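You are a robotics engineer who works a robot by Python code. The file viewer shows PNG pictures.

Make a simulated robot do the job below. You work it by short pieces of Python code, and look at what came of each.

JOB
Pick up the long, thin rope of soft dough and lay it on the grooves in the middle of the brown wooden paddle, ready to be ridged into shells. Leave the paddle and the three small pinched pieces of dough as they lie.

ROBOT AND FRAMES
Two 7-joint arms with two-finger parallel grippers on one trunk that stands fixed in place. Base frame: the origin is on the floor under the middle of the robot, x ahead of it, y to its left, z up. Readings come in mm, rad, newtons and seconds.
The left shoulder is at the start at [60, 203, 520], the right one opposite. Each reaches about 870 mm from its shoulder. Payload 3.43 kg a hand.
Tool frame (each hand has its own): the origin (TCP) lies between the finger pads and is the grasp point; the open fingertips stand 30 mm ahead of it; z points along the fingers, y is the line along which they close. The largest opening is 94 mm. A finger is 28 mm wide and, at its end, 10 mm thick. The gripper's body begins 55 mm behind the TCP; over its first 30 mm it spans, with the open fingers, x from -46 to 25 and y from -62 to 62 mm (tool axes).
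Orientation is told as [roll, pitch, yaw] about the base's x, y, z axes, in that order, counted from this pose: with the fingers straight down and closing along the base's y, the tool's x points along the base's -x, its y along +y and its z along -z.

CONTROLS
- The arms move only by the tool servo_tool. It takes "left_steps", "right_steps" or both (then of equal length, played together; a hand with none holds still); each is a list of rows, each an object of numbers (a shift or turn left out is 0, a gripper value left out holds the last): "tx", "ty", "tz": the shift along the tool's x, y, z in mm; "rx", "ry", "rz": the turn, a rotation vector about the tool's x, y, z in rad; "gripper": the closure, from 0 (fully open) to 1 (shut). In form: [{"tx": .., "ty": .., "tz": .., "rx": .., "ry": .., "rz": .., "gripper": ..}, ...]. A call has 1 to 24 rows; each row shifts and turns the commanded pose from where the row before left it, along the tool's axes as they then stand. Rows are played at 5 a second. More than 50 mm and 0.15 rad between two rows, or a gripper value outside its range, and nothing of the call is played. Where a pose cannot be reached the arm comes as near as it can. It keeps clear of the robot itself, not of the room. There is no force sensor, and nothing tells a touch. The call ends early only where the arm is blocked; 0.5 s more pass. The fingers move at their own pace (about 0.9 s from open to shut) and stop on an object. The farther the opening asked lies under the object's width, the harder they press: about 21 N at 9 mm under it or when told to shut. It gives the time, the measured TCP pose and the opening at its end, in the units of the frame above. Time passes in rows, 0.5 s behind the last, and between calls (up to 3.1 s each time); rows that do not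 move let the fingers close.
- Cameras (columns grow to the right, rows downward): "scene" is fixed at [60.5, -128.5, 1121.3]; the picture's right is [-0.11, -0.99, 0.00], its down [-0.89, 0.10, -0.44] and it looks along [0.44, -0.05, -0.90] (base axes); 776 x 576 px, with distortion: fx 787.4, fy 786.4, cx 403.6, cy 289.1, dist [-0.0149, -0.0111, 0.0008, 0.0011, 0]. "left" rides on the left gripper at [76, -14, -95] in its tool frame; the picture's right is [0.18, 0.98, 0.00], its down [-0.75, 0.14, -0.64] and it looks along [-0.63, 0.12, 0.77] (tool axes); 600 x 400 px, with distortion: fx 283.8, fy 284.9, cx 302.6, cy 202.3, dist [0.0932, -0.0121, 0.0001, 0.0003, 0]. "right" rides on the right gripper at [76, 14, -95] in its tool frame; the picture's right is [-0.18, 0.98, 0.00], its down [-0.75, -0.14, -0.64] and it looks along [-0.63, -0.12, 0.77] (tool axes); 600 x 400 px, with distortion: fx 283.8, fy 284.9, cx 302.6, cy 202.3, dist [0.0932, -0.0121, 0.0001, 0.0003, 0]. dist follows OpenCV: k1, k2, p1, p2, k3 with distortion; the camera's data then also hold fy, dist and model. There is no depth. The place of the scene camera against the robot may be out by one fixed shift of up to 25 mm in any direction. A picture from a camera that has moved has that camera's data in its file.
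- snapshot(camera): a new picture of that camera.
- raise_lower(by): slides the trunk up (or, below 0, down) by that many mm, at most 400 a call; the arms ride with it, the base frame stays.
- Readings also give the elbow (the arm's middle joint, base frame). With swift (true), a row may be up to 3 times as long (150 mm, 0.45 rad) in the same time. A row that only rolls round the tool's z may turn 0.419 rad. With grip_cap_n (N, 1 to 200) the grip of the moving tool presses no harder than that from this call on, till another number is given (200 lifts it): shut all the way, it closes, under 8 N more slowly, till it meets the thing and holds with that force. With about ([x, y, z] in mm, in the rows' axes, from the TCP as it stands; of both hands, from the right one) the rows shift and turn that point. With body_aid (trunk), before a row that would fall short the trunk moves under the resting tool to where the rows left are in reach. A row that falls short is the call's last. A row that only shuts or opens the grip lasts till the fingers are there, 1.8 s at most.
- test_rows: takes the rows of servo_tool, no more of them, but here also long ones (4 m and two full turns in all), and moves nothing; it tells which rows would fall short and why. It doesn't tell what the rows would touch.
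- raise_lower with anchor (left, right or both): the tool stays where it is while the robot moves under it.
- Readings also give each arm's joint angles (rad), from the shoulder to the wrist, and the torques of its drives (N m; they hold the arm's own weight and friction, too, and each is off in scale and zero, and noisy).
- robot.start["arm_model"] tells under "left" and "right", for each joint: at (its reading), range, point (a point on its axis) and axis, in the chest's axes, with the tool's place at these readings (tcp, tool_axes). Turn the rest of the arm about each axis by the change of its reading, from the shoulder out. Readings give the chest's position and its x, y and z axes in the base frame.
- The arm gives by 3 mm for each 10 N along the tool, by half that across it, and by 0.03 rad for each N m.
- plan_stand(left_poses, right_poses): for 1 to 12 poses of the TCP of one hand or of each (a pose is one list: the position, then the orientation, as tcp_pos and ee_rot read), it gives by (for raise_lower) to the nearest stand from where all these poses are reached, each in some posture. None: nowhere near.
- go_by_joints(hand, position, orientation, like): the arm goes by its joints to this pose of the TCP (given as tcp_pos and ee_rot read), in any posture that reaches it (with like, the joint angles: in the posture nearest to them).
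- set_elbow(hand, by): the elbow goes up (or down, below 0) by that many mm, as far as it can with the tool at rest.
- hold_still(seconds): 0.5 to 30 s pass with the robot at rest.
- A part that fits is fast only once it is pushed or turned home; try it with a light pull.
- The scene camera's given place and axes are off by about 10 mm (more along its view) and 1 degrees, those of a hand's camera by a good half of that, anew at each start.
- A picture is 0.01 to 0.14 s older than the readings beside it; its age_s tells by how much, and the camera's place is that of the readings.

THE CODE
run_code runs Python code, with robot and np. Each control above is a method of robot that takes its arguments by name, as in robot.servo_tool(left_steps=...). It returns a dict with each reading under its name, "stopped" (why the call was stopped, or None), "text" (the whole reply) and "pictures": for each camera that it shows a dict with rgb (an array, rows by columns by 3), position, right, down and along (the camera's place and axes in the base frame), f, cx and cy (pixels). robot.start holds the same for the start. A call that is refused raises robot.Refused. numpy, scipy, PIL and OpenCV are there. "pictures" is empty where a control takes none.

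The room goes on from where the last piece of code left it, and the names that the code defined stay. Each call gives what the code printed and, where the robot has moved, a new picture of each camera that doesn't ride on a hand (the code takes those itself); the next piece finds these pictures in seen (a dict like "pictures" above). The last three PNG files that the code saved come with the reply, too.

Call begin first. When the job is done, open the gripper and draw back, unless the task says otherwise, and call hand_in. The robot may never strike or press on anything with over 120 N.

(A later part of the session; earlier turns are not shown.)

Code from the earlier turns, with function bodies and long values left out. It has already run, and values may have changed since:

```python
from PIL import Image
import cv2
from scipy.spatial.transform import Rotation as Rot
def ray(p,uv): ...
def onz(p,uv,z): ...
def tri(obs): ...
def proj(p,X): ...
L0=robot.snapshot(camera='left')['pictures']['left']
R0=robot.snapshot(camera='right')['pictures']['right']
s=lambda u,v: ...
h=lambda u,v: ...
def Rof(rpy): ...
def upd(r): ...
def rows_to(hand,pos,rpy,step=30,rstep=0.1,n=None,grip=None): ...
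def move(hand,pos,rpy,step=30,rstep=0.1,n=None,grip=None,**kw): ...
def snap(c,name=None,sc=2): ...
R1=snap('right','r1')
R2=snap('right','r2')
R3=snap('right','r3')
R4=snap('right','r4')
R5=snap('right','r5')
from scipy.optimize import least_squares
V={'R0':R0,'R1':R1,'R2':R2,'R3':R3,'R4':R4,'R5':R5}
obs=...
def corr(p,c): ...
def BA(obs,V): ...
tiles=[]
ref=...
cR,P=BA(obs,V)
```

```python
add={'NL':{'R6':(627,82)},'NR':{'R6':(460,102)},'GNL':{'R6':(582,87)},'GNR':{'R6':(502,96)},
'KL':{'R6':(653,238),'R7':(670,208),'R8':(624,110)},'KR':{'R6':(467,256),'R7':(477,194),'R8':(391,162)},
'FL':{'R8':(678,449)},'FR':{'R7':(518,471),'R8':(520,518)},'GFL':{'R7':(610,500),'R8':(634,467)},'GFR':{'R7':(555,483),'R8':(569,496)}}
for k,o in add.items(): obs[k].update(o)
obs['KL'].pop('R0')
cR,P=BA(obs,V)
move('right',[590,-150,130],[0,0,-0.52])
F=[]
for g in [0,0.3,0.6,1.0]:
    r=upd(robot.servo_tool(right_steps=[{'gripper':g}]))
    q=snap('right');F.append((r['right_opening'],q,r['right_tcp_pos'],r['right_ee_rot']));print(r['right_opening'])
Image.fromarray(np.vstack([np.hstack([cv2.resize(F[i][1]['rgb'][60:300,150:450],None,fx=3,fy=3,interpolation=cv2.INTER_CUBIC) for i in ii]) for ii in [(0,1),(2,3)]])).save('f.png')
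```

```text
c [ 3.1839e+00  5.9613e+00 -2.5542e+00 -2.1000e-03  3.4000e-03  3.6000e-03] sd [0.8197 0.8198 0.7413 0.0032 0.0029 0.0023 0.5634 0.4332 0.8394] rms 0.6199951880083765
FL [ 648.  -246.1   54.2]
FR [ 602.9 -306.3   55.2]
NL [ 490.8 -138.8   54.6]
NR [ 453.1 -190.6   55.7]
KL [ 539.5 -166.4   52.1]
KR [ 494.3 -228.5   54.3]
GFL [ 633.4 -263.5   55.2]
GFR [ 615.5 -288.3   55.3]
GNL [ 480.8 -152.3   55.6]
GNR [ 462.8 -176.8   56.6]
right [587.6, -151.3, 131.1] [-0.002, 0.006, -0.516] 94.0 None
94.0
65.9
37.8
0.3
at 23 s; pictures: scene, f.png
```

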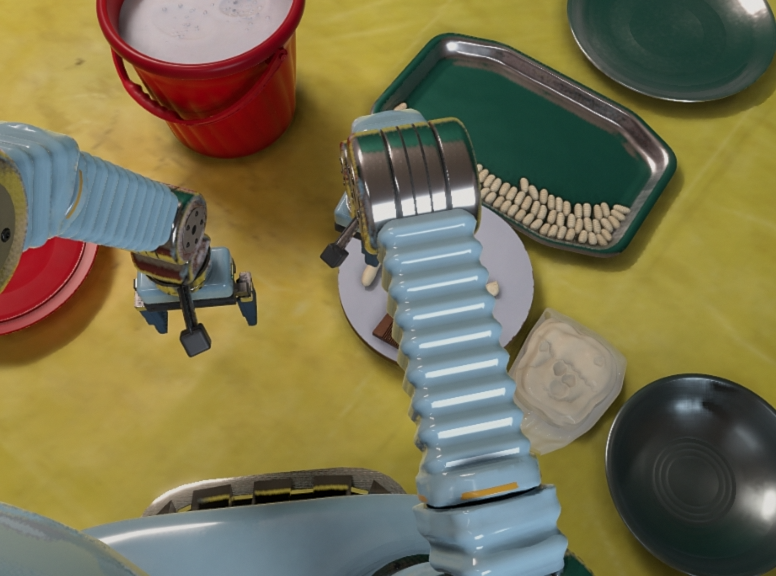

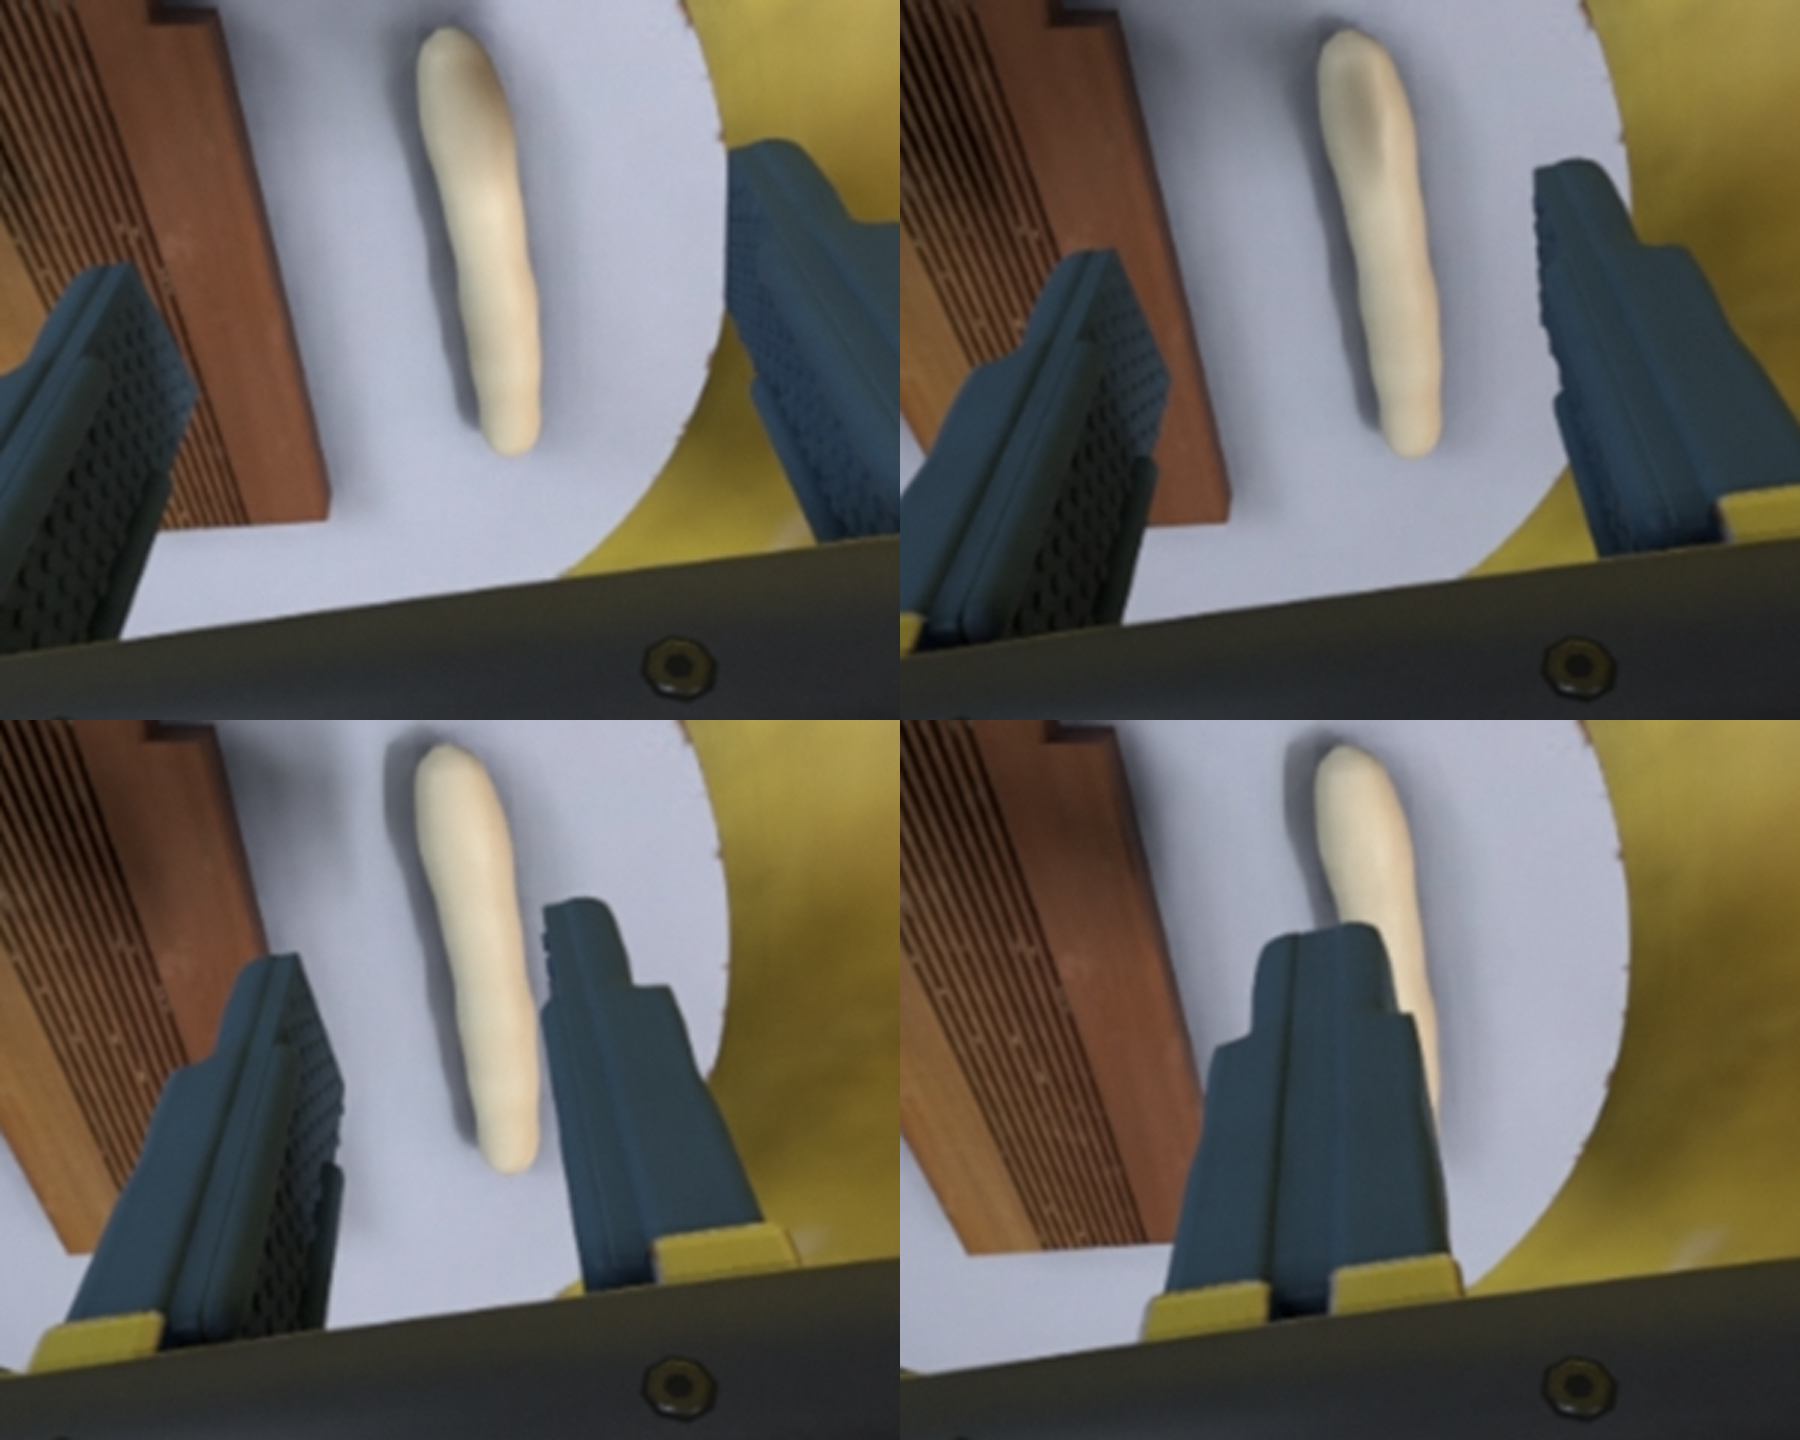

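```python
f3=lambda u,v:(150+(u+.5)/3-.5,60+(v+.5)/3-.5)
def toolcam(i,shift):
    o,q,tp,rp=F[i];q=corr(q,cR);Rt=Rof(rp);w=dict(q)
    w['position']=Rt.T@(q['position']-np.array(tp))-np.array([0,shift*o/2,0])
    for k in['right','down','along']:w[k]=Rt.T@q[k]
    return w
print(toolcam(0,0)['position'])
print('near corner',tri([(toolcam(0,-1),f3(132,262)),(toolcam(1,-1),f3(1113-900,250)),(toolcam(2,-1),f3(297,953-720)),(toolcam(0,1),f3(728,150)),(toolcam(1,1),f3(1535-900,169)),(toolcam(2,1),f3(543,907-720))]))
print('far corner',tri([(toolcam(0,-1),f3(198,395)),(toolcam(1,-1),f3(1171-900,380)),(toolcam(2,-1),f3(345,1088-720)),(toolcam(0,1),f3(726,310))]))
V['R9']=F[0][1]
VC={k:corr(v,cR) for k,v in V.items()}
# orthophoto
def ortho(p,z,x0=420,x1=740,y0=-380,y1=-60,sc=3):
    xs=np.arange(x1,x0,-1/sc);ys=np.arange(y1,y0,-1/sc)
    X,Y=np.meshgrid(xs,ys,indexing='ij')
    uv=proj(p,np.stack([X.ravel(),Y.ravel(),np.full(X.size,z)],1)).reshape(X.shape+(2,)).astype(np.float32)
    return cv2.remap(p['rgb'],uv[...,0],uv[...,1],cv2.INTER_CUBIC)
# rope masks
def ropemask(p):
    im=p['rgb'].astype(float)
    c=proj(p,np.array([[575+t*92,-137-t*45,52] for t in np.linspace(-.05,1.05,30)]))
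    m=np.zeros(im.shape[:2],np.uint8)
    cv2.polylines(m,[c.astype(np.int32)],False,1,50)
    k=((im[...,0]-im[...,2])>8)&(im[...,2]>95)&(im[...,1]>125)&(m>0)
    n,lab,st,_=cv2.connectedComponentsWithStats(k.astype(np.uint8))
    return lab==(1+np.argmax(st[1:,4]))
ims=[]
MK={}
for v in ['R2','R3','R5','R8','R9','R1']:
    m=ropemask(VC[v]);MK[v]=m;im=VC[v]['rgb'].copy()
    cs,_=cv2.findContours(m.astype(np.uint8),cv2.RETR_EXTERNAL,cv2.CHAIN_APPROX_NONE)
    cv2.drawContours(im,cs,-1,(255,0,0),1);ims.append(im)
Image.fromarray(np.vstack([np.hstack(ims[:3]),np.hstack(ims[3:])])).save('m.png')
```

```text
[ 72.25698896  17.47633016 -99.55447905]
near corner (array([14.4,  0.4, 22.9]), [0.6, 0.4, 1.2, 0.9, 0.9, 1.1])
far corner (array([-12.8,   0.3,  23.3]), [0.5, 0.9, 0.9, 0.2])
at 23 s; pictures: m.png
```

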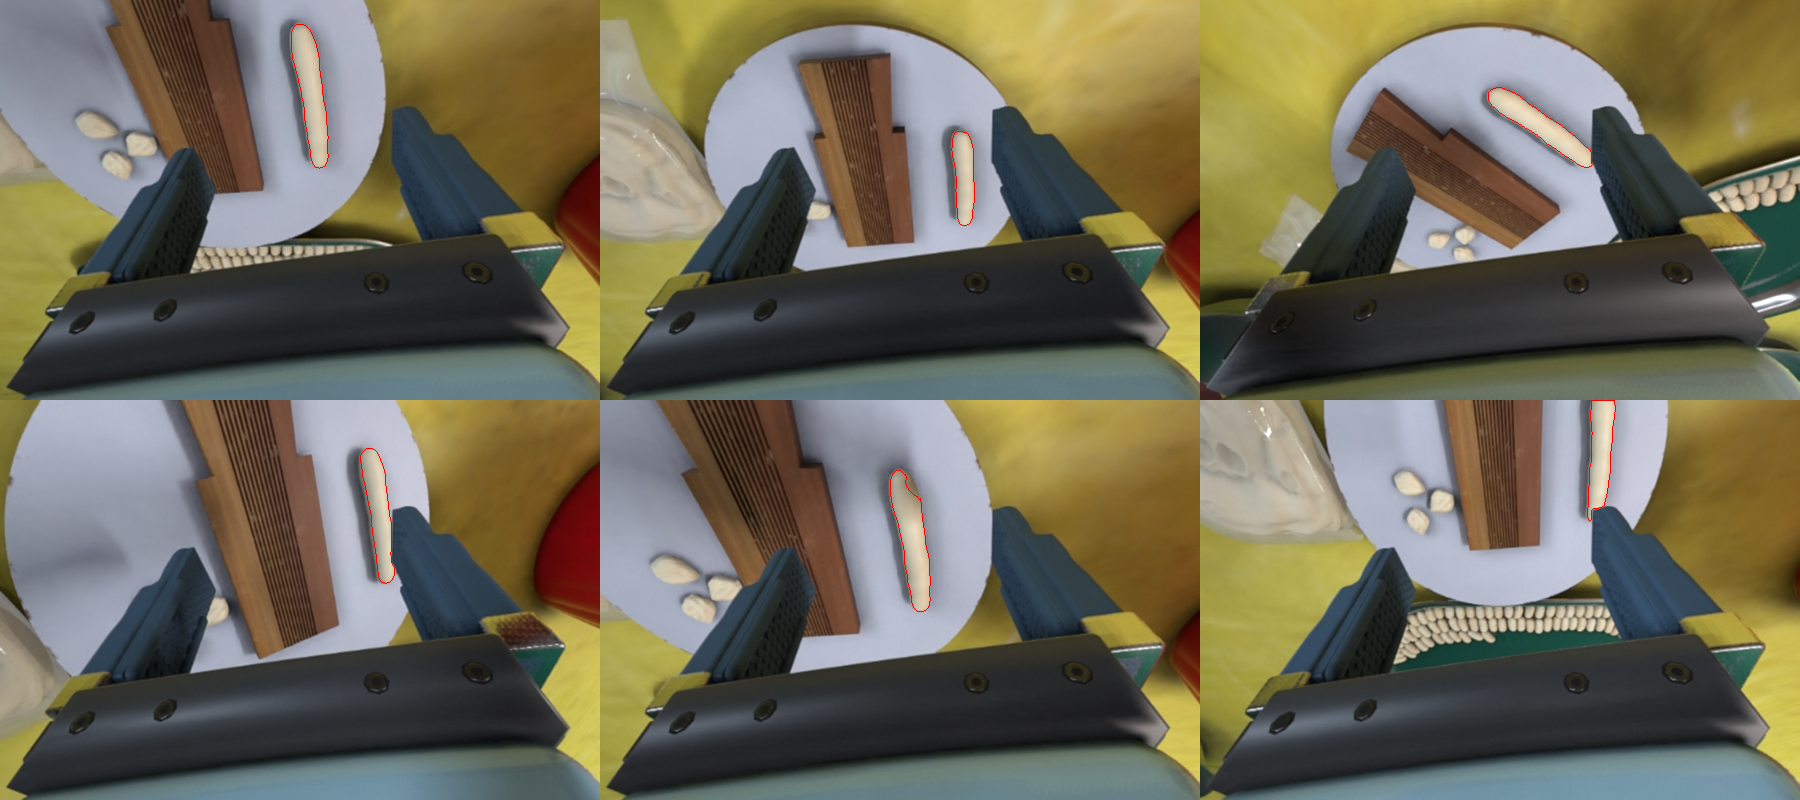

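```python
print('A',tri([(toolcam(0,-1),f3(132,262)),(toolcam(1,-1),f3(1113-900,250)),(toolcam(2,-1),f3(297,953-720)),(toolcam(3,-1),f3(1298-900,935-720))]))
print('Afar',tri([(toolcam(0,-1),f3(198,395)),(toolcam(1,-1),f3(1171-900,380)),(toolcam(2,-1),f3(345,1088-720))]))
print('B',tri([(toolcam(0,1),f3(728,150)),(toolcam(1,1),f3(1535-900,169)),(toolcam(2,1),f3(543,907-720)),(toolcam(3,1),f3(1298-900,935-720))]))
print('B step',tri([(toolcam(1,1),f3(1688-900,248)),(toolcam(2,1),f3(669,987-720)),(toolcam(3,1),f3(1413-900,1013-720))]))
print('A step',tri([(toolcam(1,-1),f3(972-900,370)),(toolcam(2,-1),f3(172,1072-720)),(toolcam(3,-1),f3(1216-900,1047-720))]))
# rope fit: capsule chain to silhouettes
def fitrope(masks,cams,A,B,n=5):
    rays=[]
    for v,m in masks.items():
        cs,_=cv2.findContours(cv2.resize(m.astype(np.uint8),None,fx=4,fy=4,interpolation=cv2.INTER_NEAREST),cv2.RETR_EXTERNAL,cv2.CHAIN_APPROX_NONE)
        for uv in cs[0][::12,0]:
            rays.append(np.r_[ray(cams[v],(uv+.5)/4-.5)])
    rays=np.array(rays);O=rays[:,:3];D=rays[:,3:]
    from scipy.interpolate import CubicSpline
    tt=np.linspace(0,1,80)
    def f(x):
        C=CubicSpline(np.linspace(0,1,n),x.reshape(n,4))(tt)
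        W=C[None,:,:3]-O[:,None];d=np.linalg.norm(np.cross(W,D[:,None]),axis=2)-C[None,:,3]
        X=x.reshape(n,4);seg=np.linalg.norm(np.diff(X[:,:3],axis=0),axis=1)
        return np.r_[d.min(1),np.diff(seg)]
    x0=np.array([np.r_[np.array(A)+(np.array(B)-A)*t,8] for t in np.linspace(0,1,n)])
    s_=least_squares(f,x0.ravel(),loss='soft_l1',f_scale=.5)
    print(s_.x.reshape(n,4).round(1),np.sqrt(np.mean(s_.fun**2)))
    return s_.x.reshape(n,4)
rope=fitrope({v:MK[v] for v in ['R2','R3','R5','R8','R9']},VC,[580,-137,52],[660,-185,52])
# board rim fit
def rimpts(p):
    im=p['rgb'].astype(float);out=[]
    for a in np.linspace(0,2*np.pi,180,endpoint=False):
        rr=np.linspace(125,170,90)
        uv=proj(p,np.stack([560+rr*np.cos(a),-230+rr*np.sin(a),np.full(90,45)],1)).astype(np.float32)
        if uv.min()<2 or uv[:,0].max()>597 or uv[:,1].max()>397: continue
        c=cv2.remap(im,uv[None,:,0],uv[None,:,1],cv2.INTER_LINEAR)[0]
        b=c[:,2];isb=(b>140)&(b>c[:,0])&(c[:,0]>120)
        if not isb[:5].all() or isb[-3:].any():continue
        j=np.argmin(isb)
        if j+10>=90 or j<6:continue
        if not (c[j+9,0]>c[j+9,2]+25):continue
        mid=(b[j-5]+b[j+6])/2;k=j-5+np.argmax(b[j-5:]<mid);t=(b[k-1]-mid)/(b[k-1]-b[k]+1e-9)
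        out.append(uv[k-1]+(uv[k]-uv[k-1])*t)
    return out
RP=[]
for v in VC:
    pts=rimpts(VC[v]);print(v,len(pts),end='; ')
    RP+=[np.r_[ray(VC[v],uv)] for uv in pts]
RP=np.array(RP)
def f(x):
    X=RP[:,:3]+RP[:,3:]*((x[2]-RP[:,2])/RP[:,5])[:,None]
    return np.linalg.norm(X[:,:2]-x[:2],axis=1)-x[3]
s_=least_squares(f,[560,-230,45,150],loss='soft_l1',f_scale=.5);print(s_.x,np.median(abs(s_.fun)))
```

```text
A (array([ 9.3, -3.9, 32.6]), [0.5, 0.7, 0.9, 0.7])
Afar (array([-15.8,  -1.5,  27.6]), [0.2, 0.9, 0.7])
B (array([17.9, -0.8, 15.2]), [1.3, 1.0, 1.8, 1.3])
B step (array([15.2, 13.9, -7.7]), [1.0, 0.6, 0.4])
A step (array([ 15.7, -11.4,  -8.9]), [0.9, 0.6, 0.4])
[[ 576.6 -136.9   50.2    7.3]
 [ 596.4 -146.8   51.     8.7]
 [ 617.  -158.4   50.2    8.3]
 [ 637.7 -171.4   48.9    8.9]
 [ 658.9 -185.8   50.4    6.8]] 0.9596830213193204
R0 47; R1 40; R2 53; R3 45; R4 34; R5 34; R6 34; R7 38; R8 19; R9 39; [ 576.27821467 -244.36157803   42.81469952  150.47806951] 0.5817977487750454
at 23 s; pictures: none, as the robot has not moved
```

```python
rows=rows_to('left',[505,25,140],[0,-0.7,-1.25])
t=robot.test_rows(left_steps=rows);print(t['text'])
if 'every row' in t['text']:
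    r=move('left',[505,25,140],[0,-0.7,-1.25]);print(r['left_elbow'])
r=move('right',[617.3,-159,110],[0,0,-0.536],grip=0.55)
L1=snap('left','l1');Ra=snap('right','ra')
```

```text
every row is in reach
left [505.4, 25.4, 139.2] [0.0, -0.697, -1.252] 94.0 None
[388.2, 312.6, 558.7]
right [614.8, -160.1, 109.1] [-0.002, -0.004, -0.544] 42.2 None
at 28 s; pictures: scene, l1.png, ra.png
```

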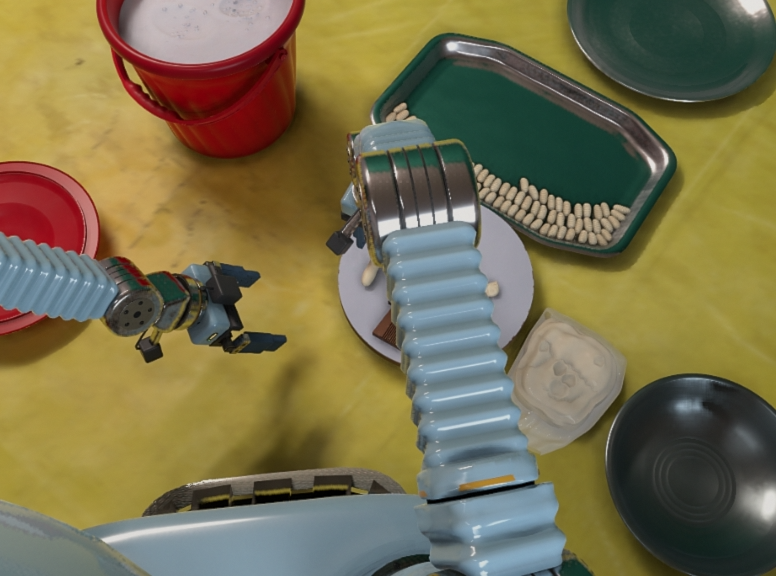

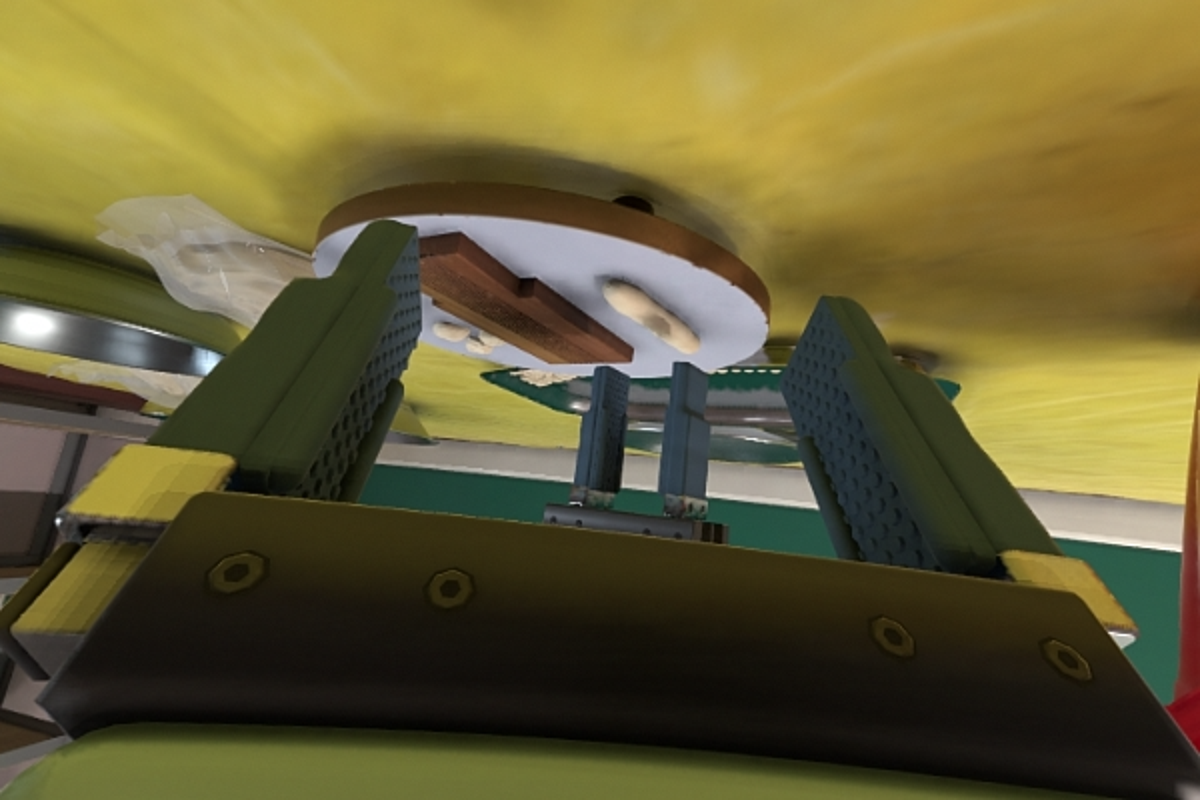

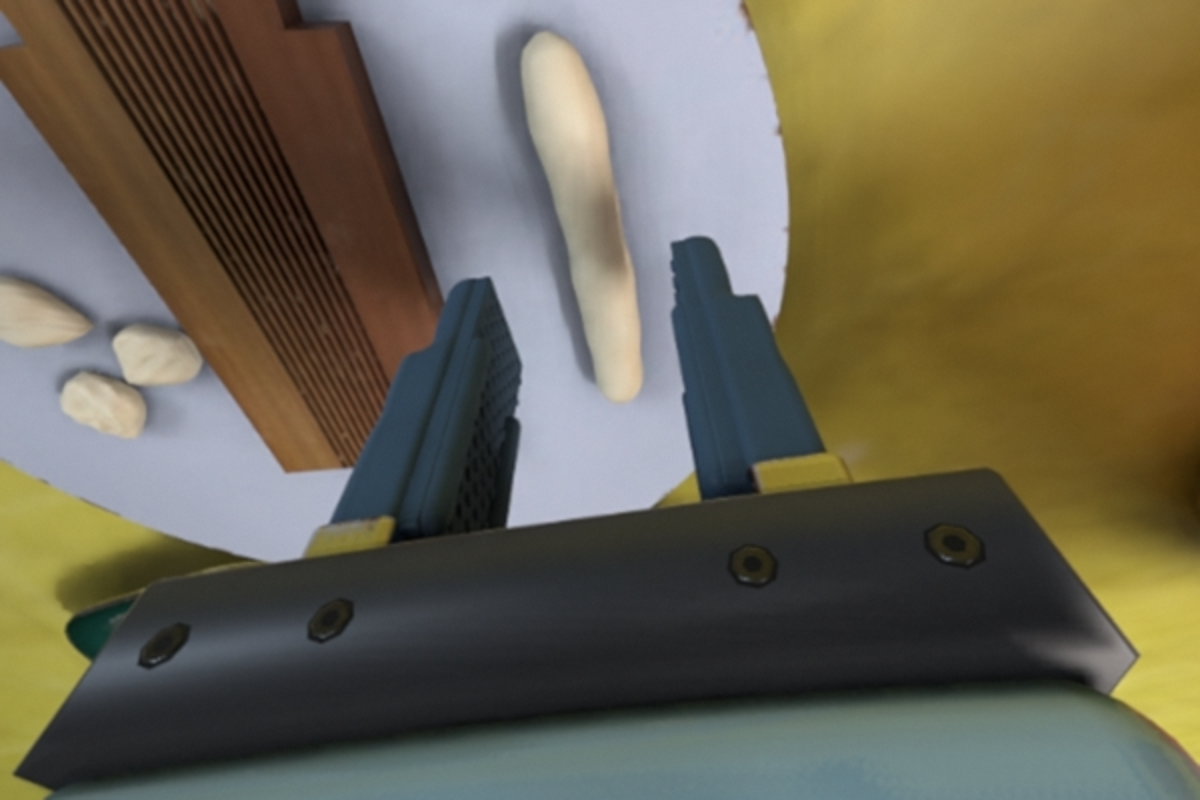

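```python
def side(name,box=(230,110,390,230),sc=7):
    q=snap('left');x0,y0,x1,y1=box
    Image.fromarray(cv2.resize(q['rgb'][y0:y1,x0:x1][::-1,::-1],None,fx=sc,fy=sc,interpolation=cv2.INTER_CUBIC)).save(name+'.png');return q
r=move('right',[617.3,-159,81],[0,0,-0.536],step=8)
print(r['right_joint torques'])
L2=side('l2');Rb=snap('right','rb')
print(proj(corr(Rb,cR),rope[:,:3])*2)
```

```text
right [619.3, -159.3, 82.5] [-0.002, 0.005, -0.532] 42.2 None
[-7.71, -17.58, 0.61, -5.96, -0.13, 0.04, 0.24]
[[525.79533874  89.93850695]
 [559.13877102 199.4181572 ]
 [582.85400946 289.52538135]
 [598.45483805 362.97818161]
 [608.78930028 431.83264091]]
at 29 s; pictures: scene, l2.png, rb.png
```

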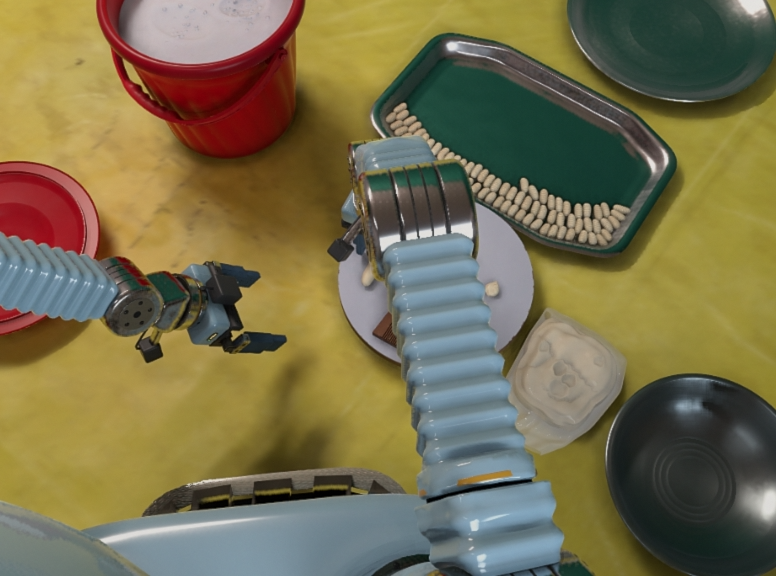

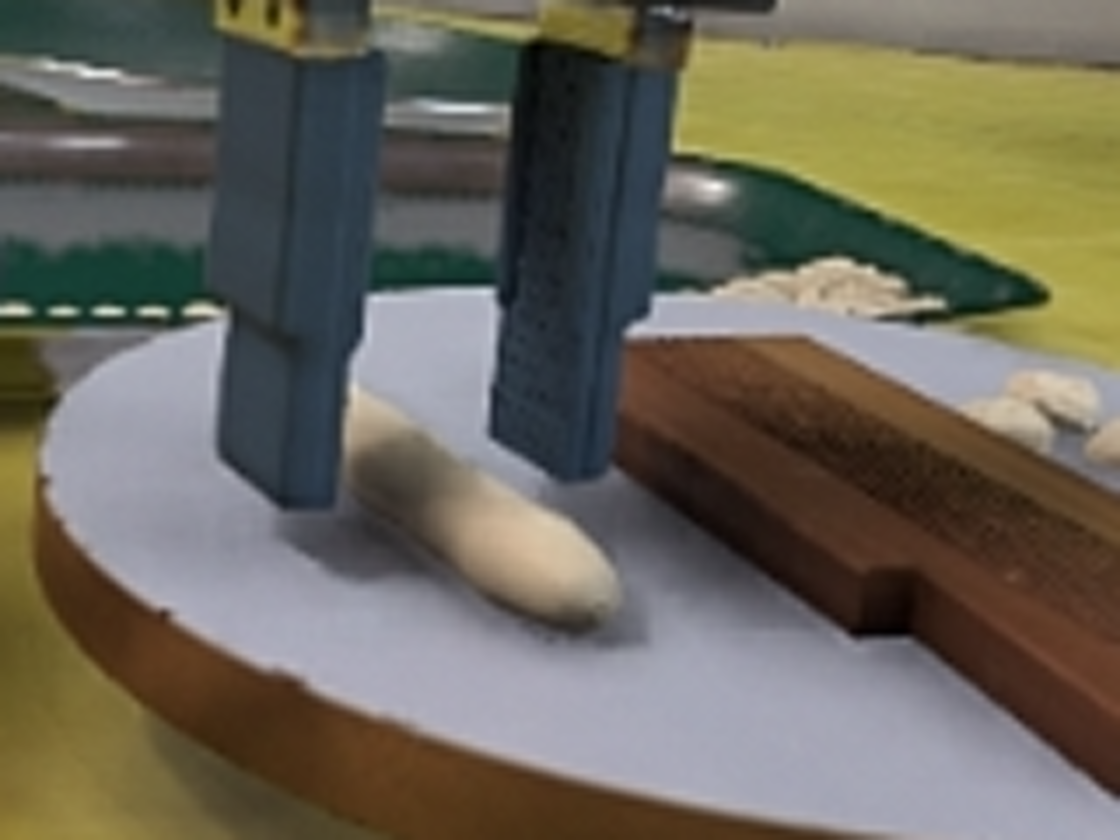

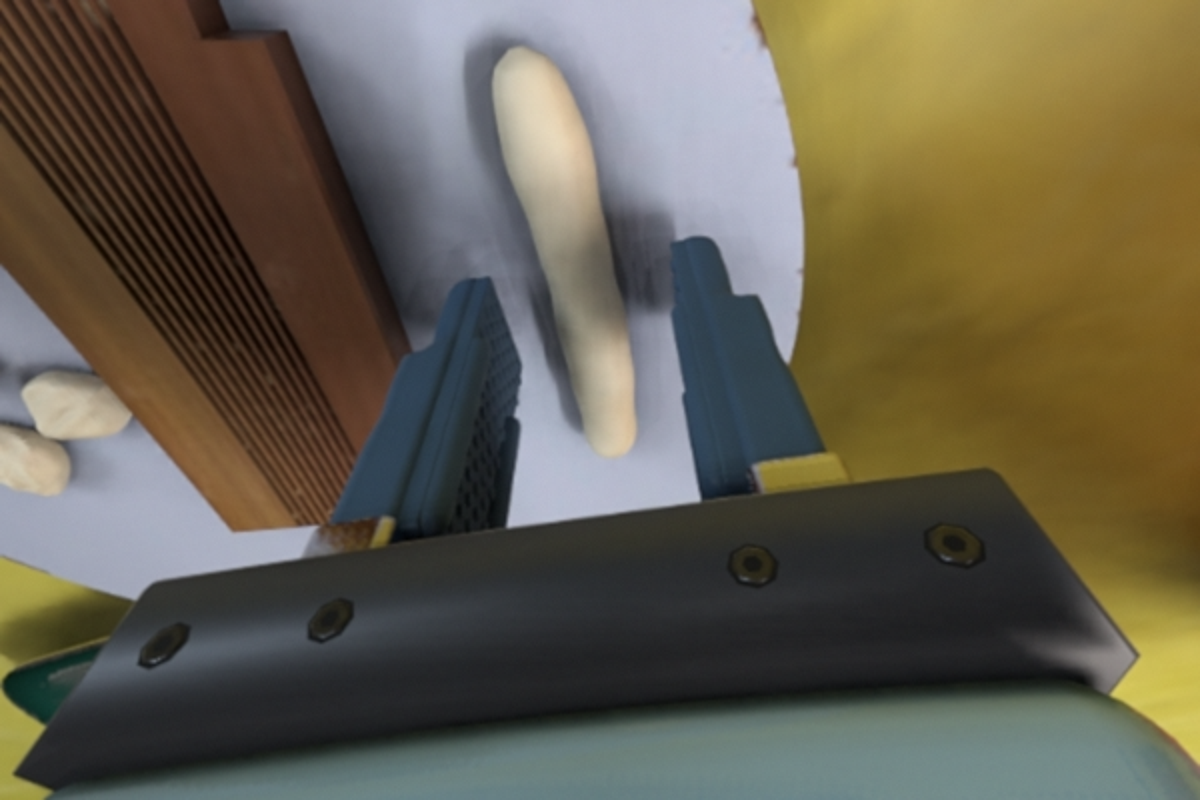

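```python
fl=lambda u,v,box=(230,110,390,230),sc=7:(box[2]-1-((u+.5)/sc-.5),box[3]-1-((v+.5)/sc-.5))
Lobs=[(L2,fl(865,573),np.r_[P['KL'][:2],54.5]),(L2,fl(858,637),np.r_[P['KL'][:2],42.8]),(L2,fl(800,336),P['FR']),
(L1,h(462,237),None)][:3]+[(L0,h(216,109),P['NL']),(L0,h(186,192),np.r_[P['KL'][:2],54.5]),(L0,h(88,336),P['FL']),(L1,h(632,362),P['FL']),(L1,h(462,232),np.r_[P['NL'][:2],42.8])]
def f(c):
    return np.r_[c[:3]/4,c[3:]/.008,np.concatenate([(proj(corr(p,c),X)[0]-uv)/.7 for p,uv,X in Lobs])]
s_=least_squares(f,np.zeros(6),x_scale=[1,1,1,.003,.003,.003]);cL=s_.x;print(cL.round(3),s_.fun.round(1))
Rt=Rof(r['right_ee_rot']);tp=np.array(r['right_tcp_pos']);o=r['right_opening']/2
for nm,uv,t in [('B out near',(283,508),(14,o+10)),('B in near',(335,508),(14,o)),('B out far',(218,457),(-14,o+10)),('A in far',(492,437),(-14,-o)),('A in near',(556,482),(14,-o)),('A out near',(608,478),(14,-o-10))]:
    O,D=ray(corr(L2,cL),fl(*uv));A=tp+Rt@np.r_[t,0]
    x=np.linalg.lstsq(np.stack([D,-Rt[:,2]],1),A-O,rcond=None)[0]
    print(nm,'tip z in tool',x[1].round(1),'world',(O+D*x[0]).round(1),'miss',np.linalg.norm(O+D*x[0]-A-Rt[:,2]*x[1]).round(1))
```

```text
[-3.469e+00  8.585e+00 -5.422e+00  3.000e-03  0.000e+00  0.000e+00] [-0.9  2.1 -1.4  0.4  0.   0.   1.2  0.5  1.7 -0.2 -0.8  1.3 -1.7  1.2
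 -2.8  1.4  2.6 -3.  -0.9  0.3  0.6 -0.9]
B out near tip z in tool 28.4 world [ 624.7 -124.1   54.1] miss 2.2
B in near tip z in tool 29.5 world [ 620.1 -132.5   53. ] miss 2.7
B out far tip z in tool 29.1 world [ 648.7 -138.3   53.3] miss 2.1
A in far tip z in tool 29.6 world [ 619.9 -184.9   52.9] miss 0.7
A in near tip z in tool 29.0 world [ 598.  -169.6   53.6] miss 1.7
A out near tip z in tool 29.1 world [ 592.  -178.7   53.6] miss 0.8
at 29 s; pictures: none, as the robot has not moved
```

```python
def rel(rows,**kw):
    r=upd(robot.servo_tool(right_steps=rows,**kw));print(r['right_tcp_pos'],r['right_ee_rot'],r['right_opening'],r['right_joint torques'],r['stopped']);return r
r=rel([{'tz':3,'tx':1,'ty':-0.3},{'tz':2.5,'tx':.5,'ty':-0.3},{'tz':2,'gripper':0.68},{}])
L3=side('l3');Rc=snap('right','rc')
```

```text
[618.0, -158.9, 74.4] [-0.002, 0.003, -0.532] 30.4 [-7.35, -17.61, 0.66, -6.27, -0.08, 0.04, 0.23] None
at 30 s; pictures: scene, l3.png, rc.png
```

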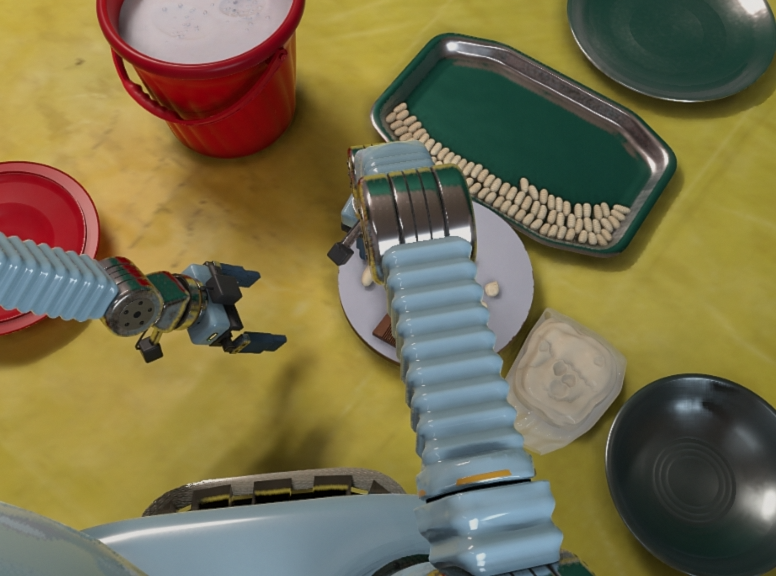

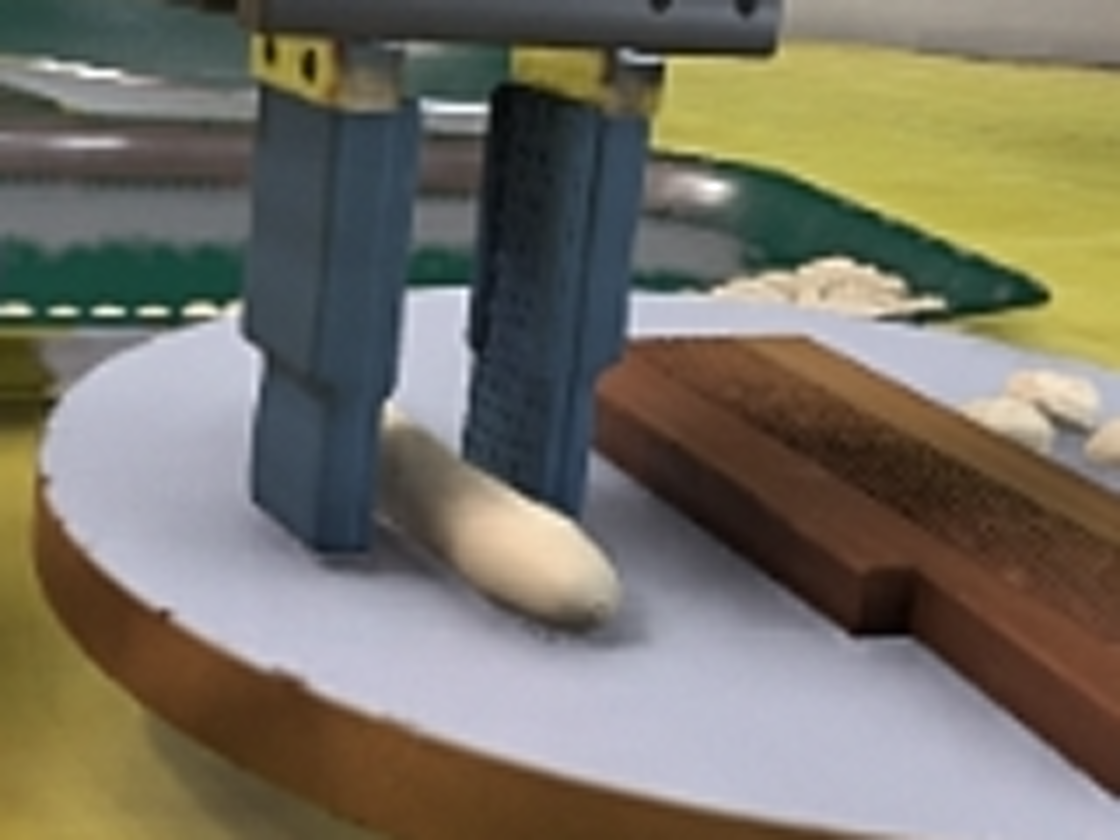

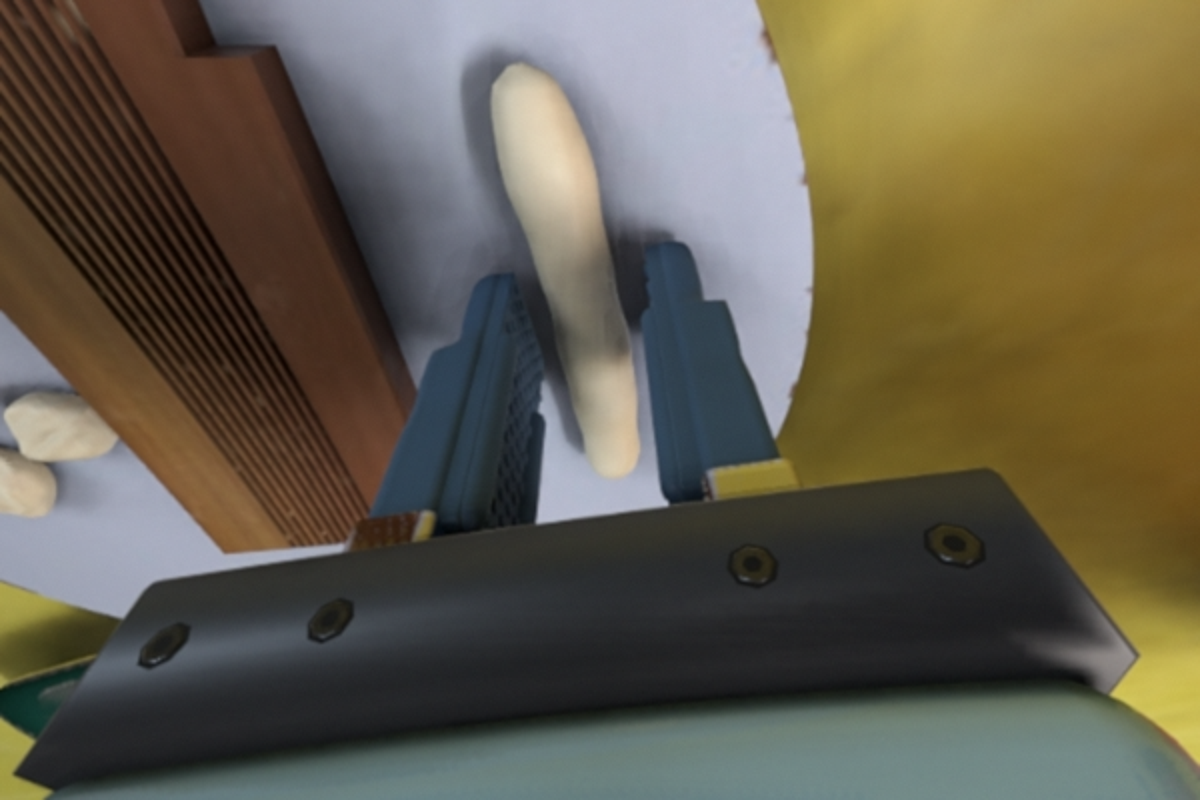

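```python
r=rel([{'gripper':0.89},{},{},{},{}],grip_cap_n=3)
r=upd(robot.hold_still(seconds=1));print(r['right_opening'])
L4=side('l4');Rd=snap('right','rd')
```

```text
[617.8, -159.4, 74.8] [0.008, 0.002, -0.533] 11.5 [-7.56, -17.76, 0.52, -5.75, -0.1, 0.1, 0.2] None
11.7
at 33 s; pictures: scene, l4.png, rd.png
```

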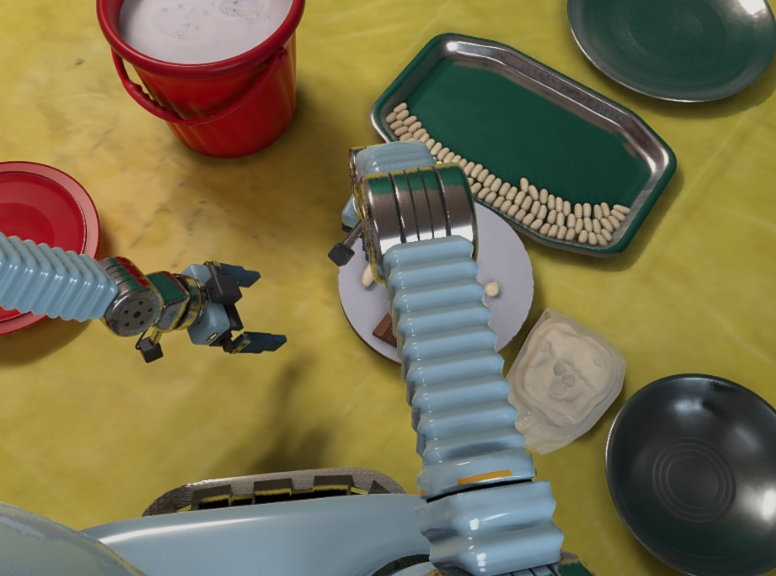

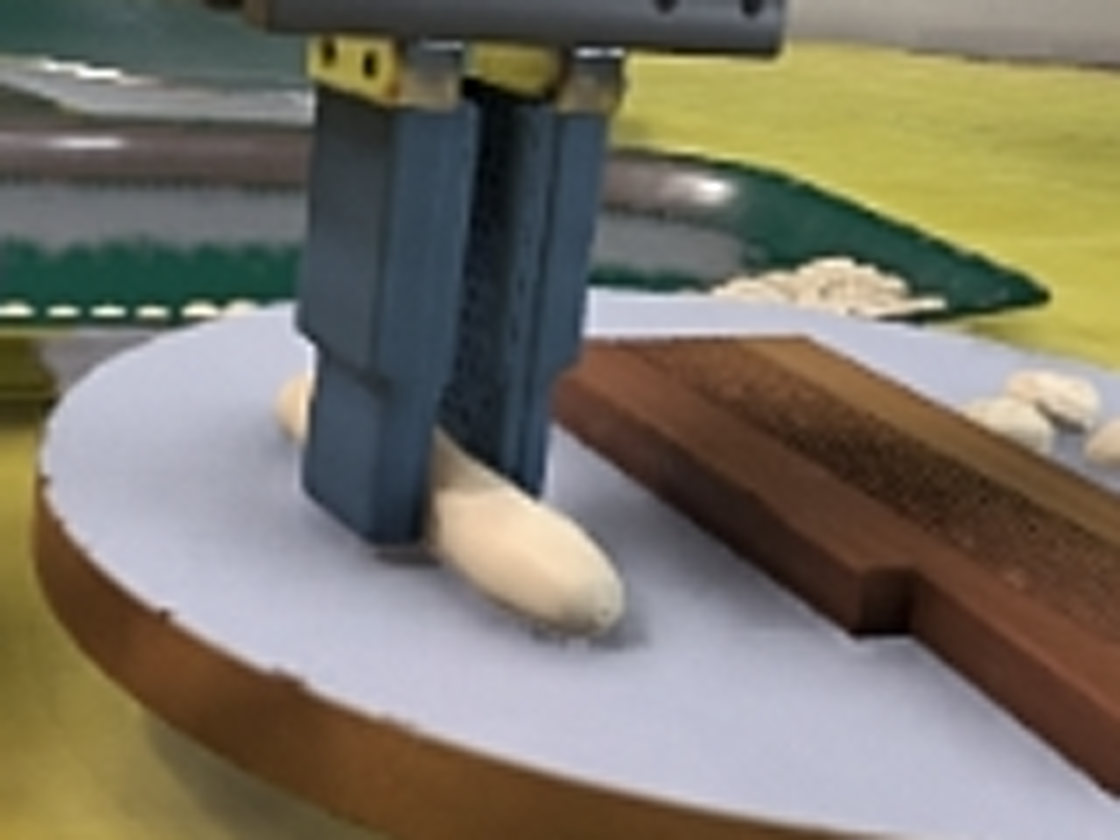

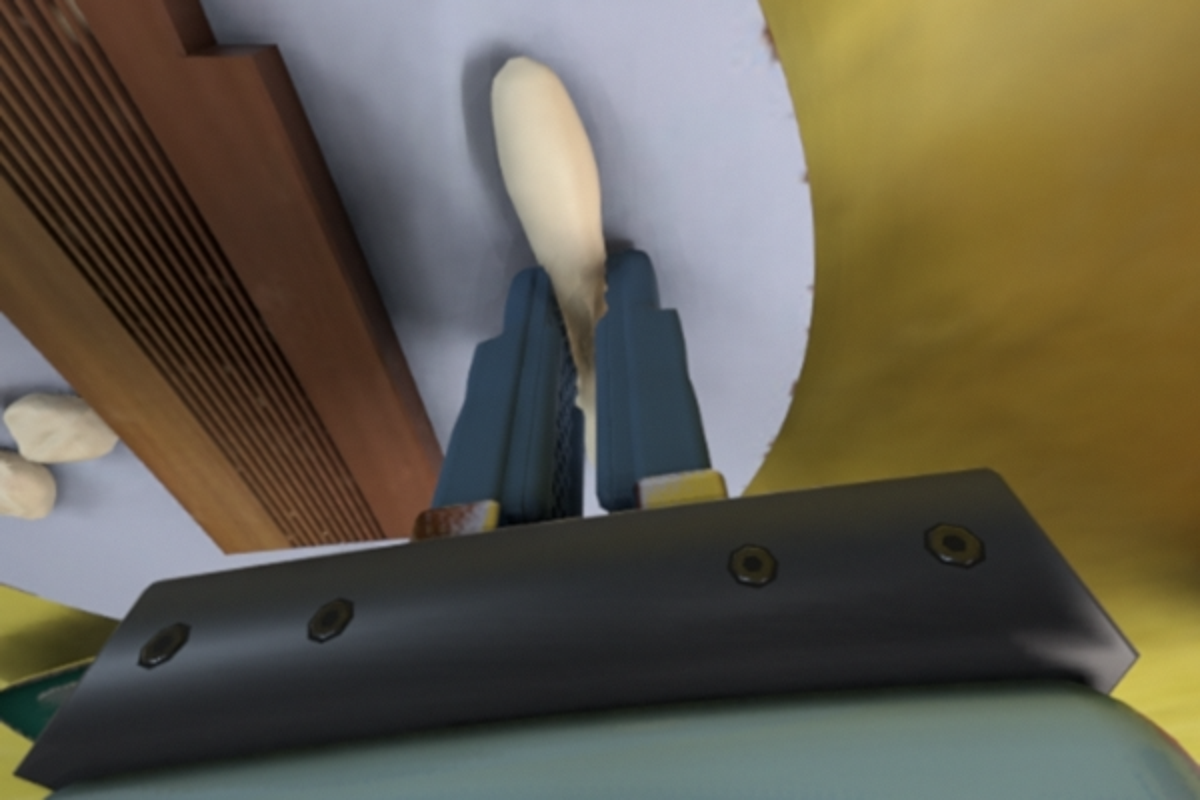

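```python
r=rel([{'tz':-2},{'tz':-3},{'tz':-4},{'tz':-5},{'tz':-6},{'tz':-5},{'tz':-3}])
L5=side('l5');Re=snap('right','re')
```

```text
[618.1, -157.0, 102.8] [0.0, 0.006, -0.535] 9.8 [-7.4, -17.01, 0.49, -6.11, -0.1, 0.13, 0.23] None
at 35 s; pictures: scene, l5.png, re.png
```

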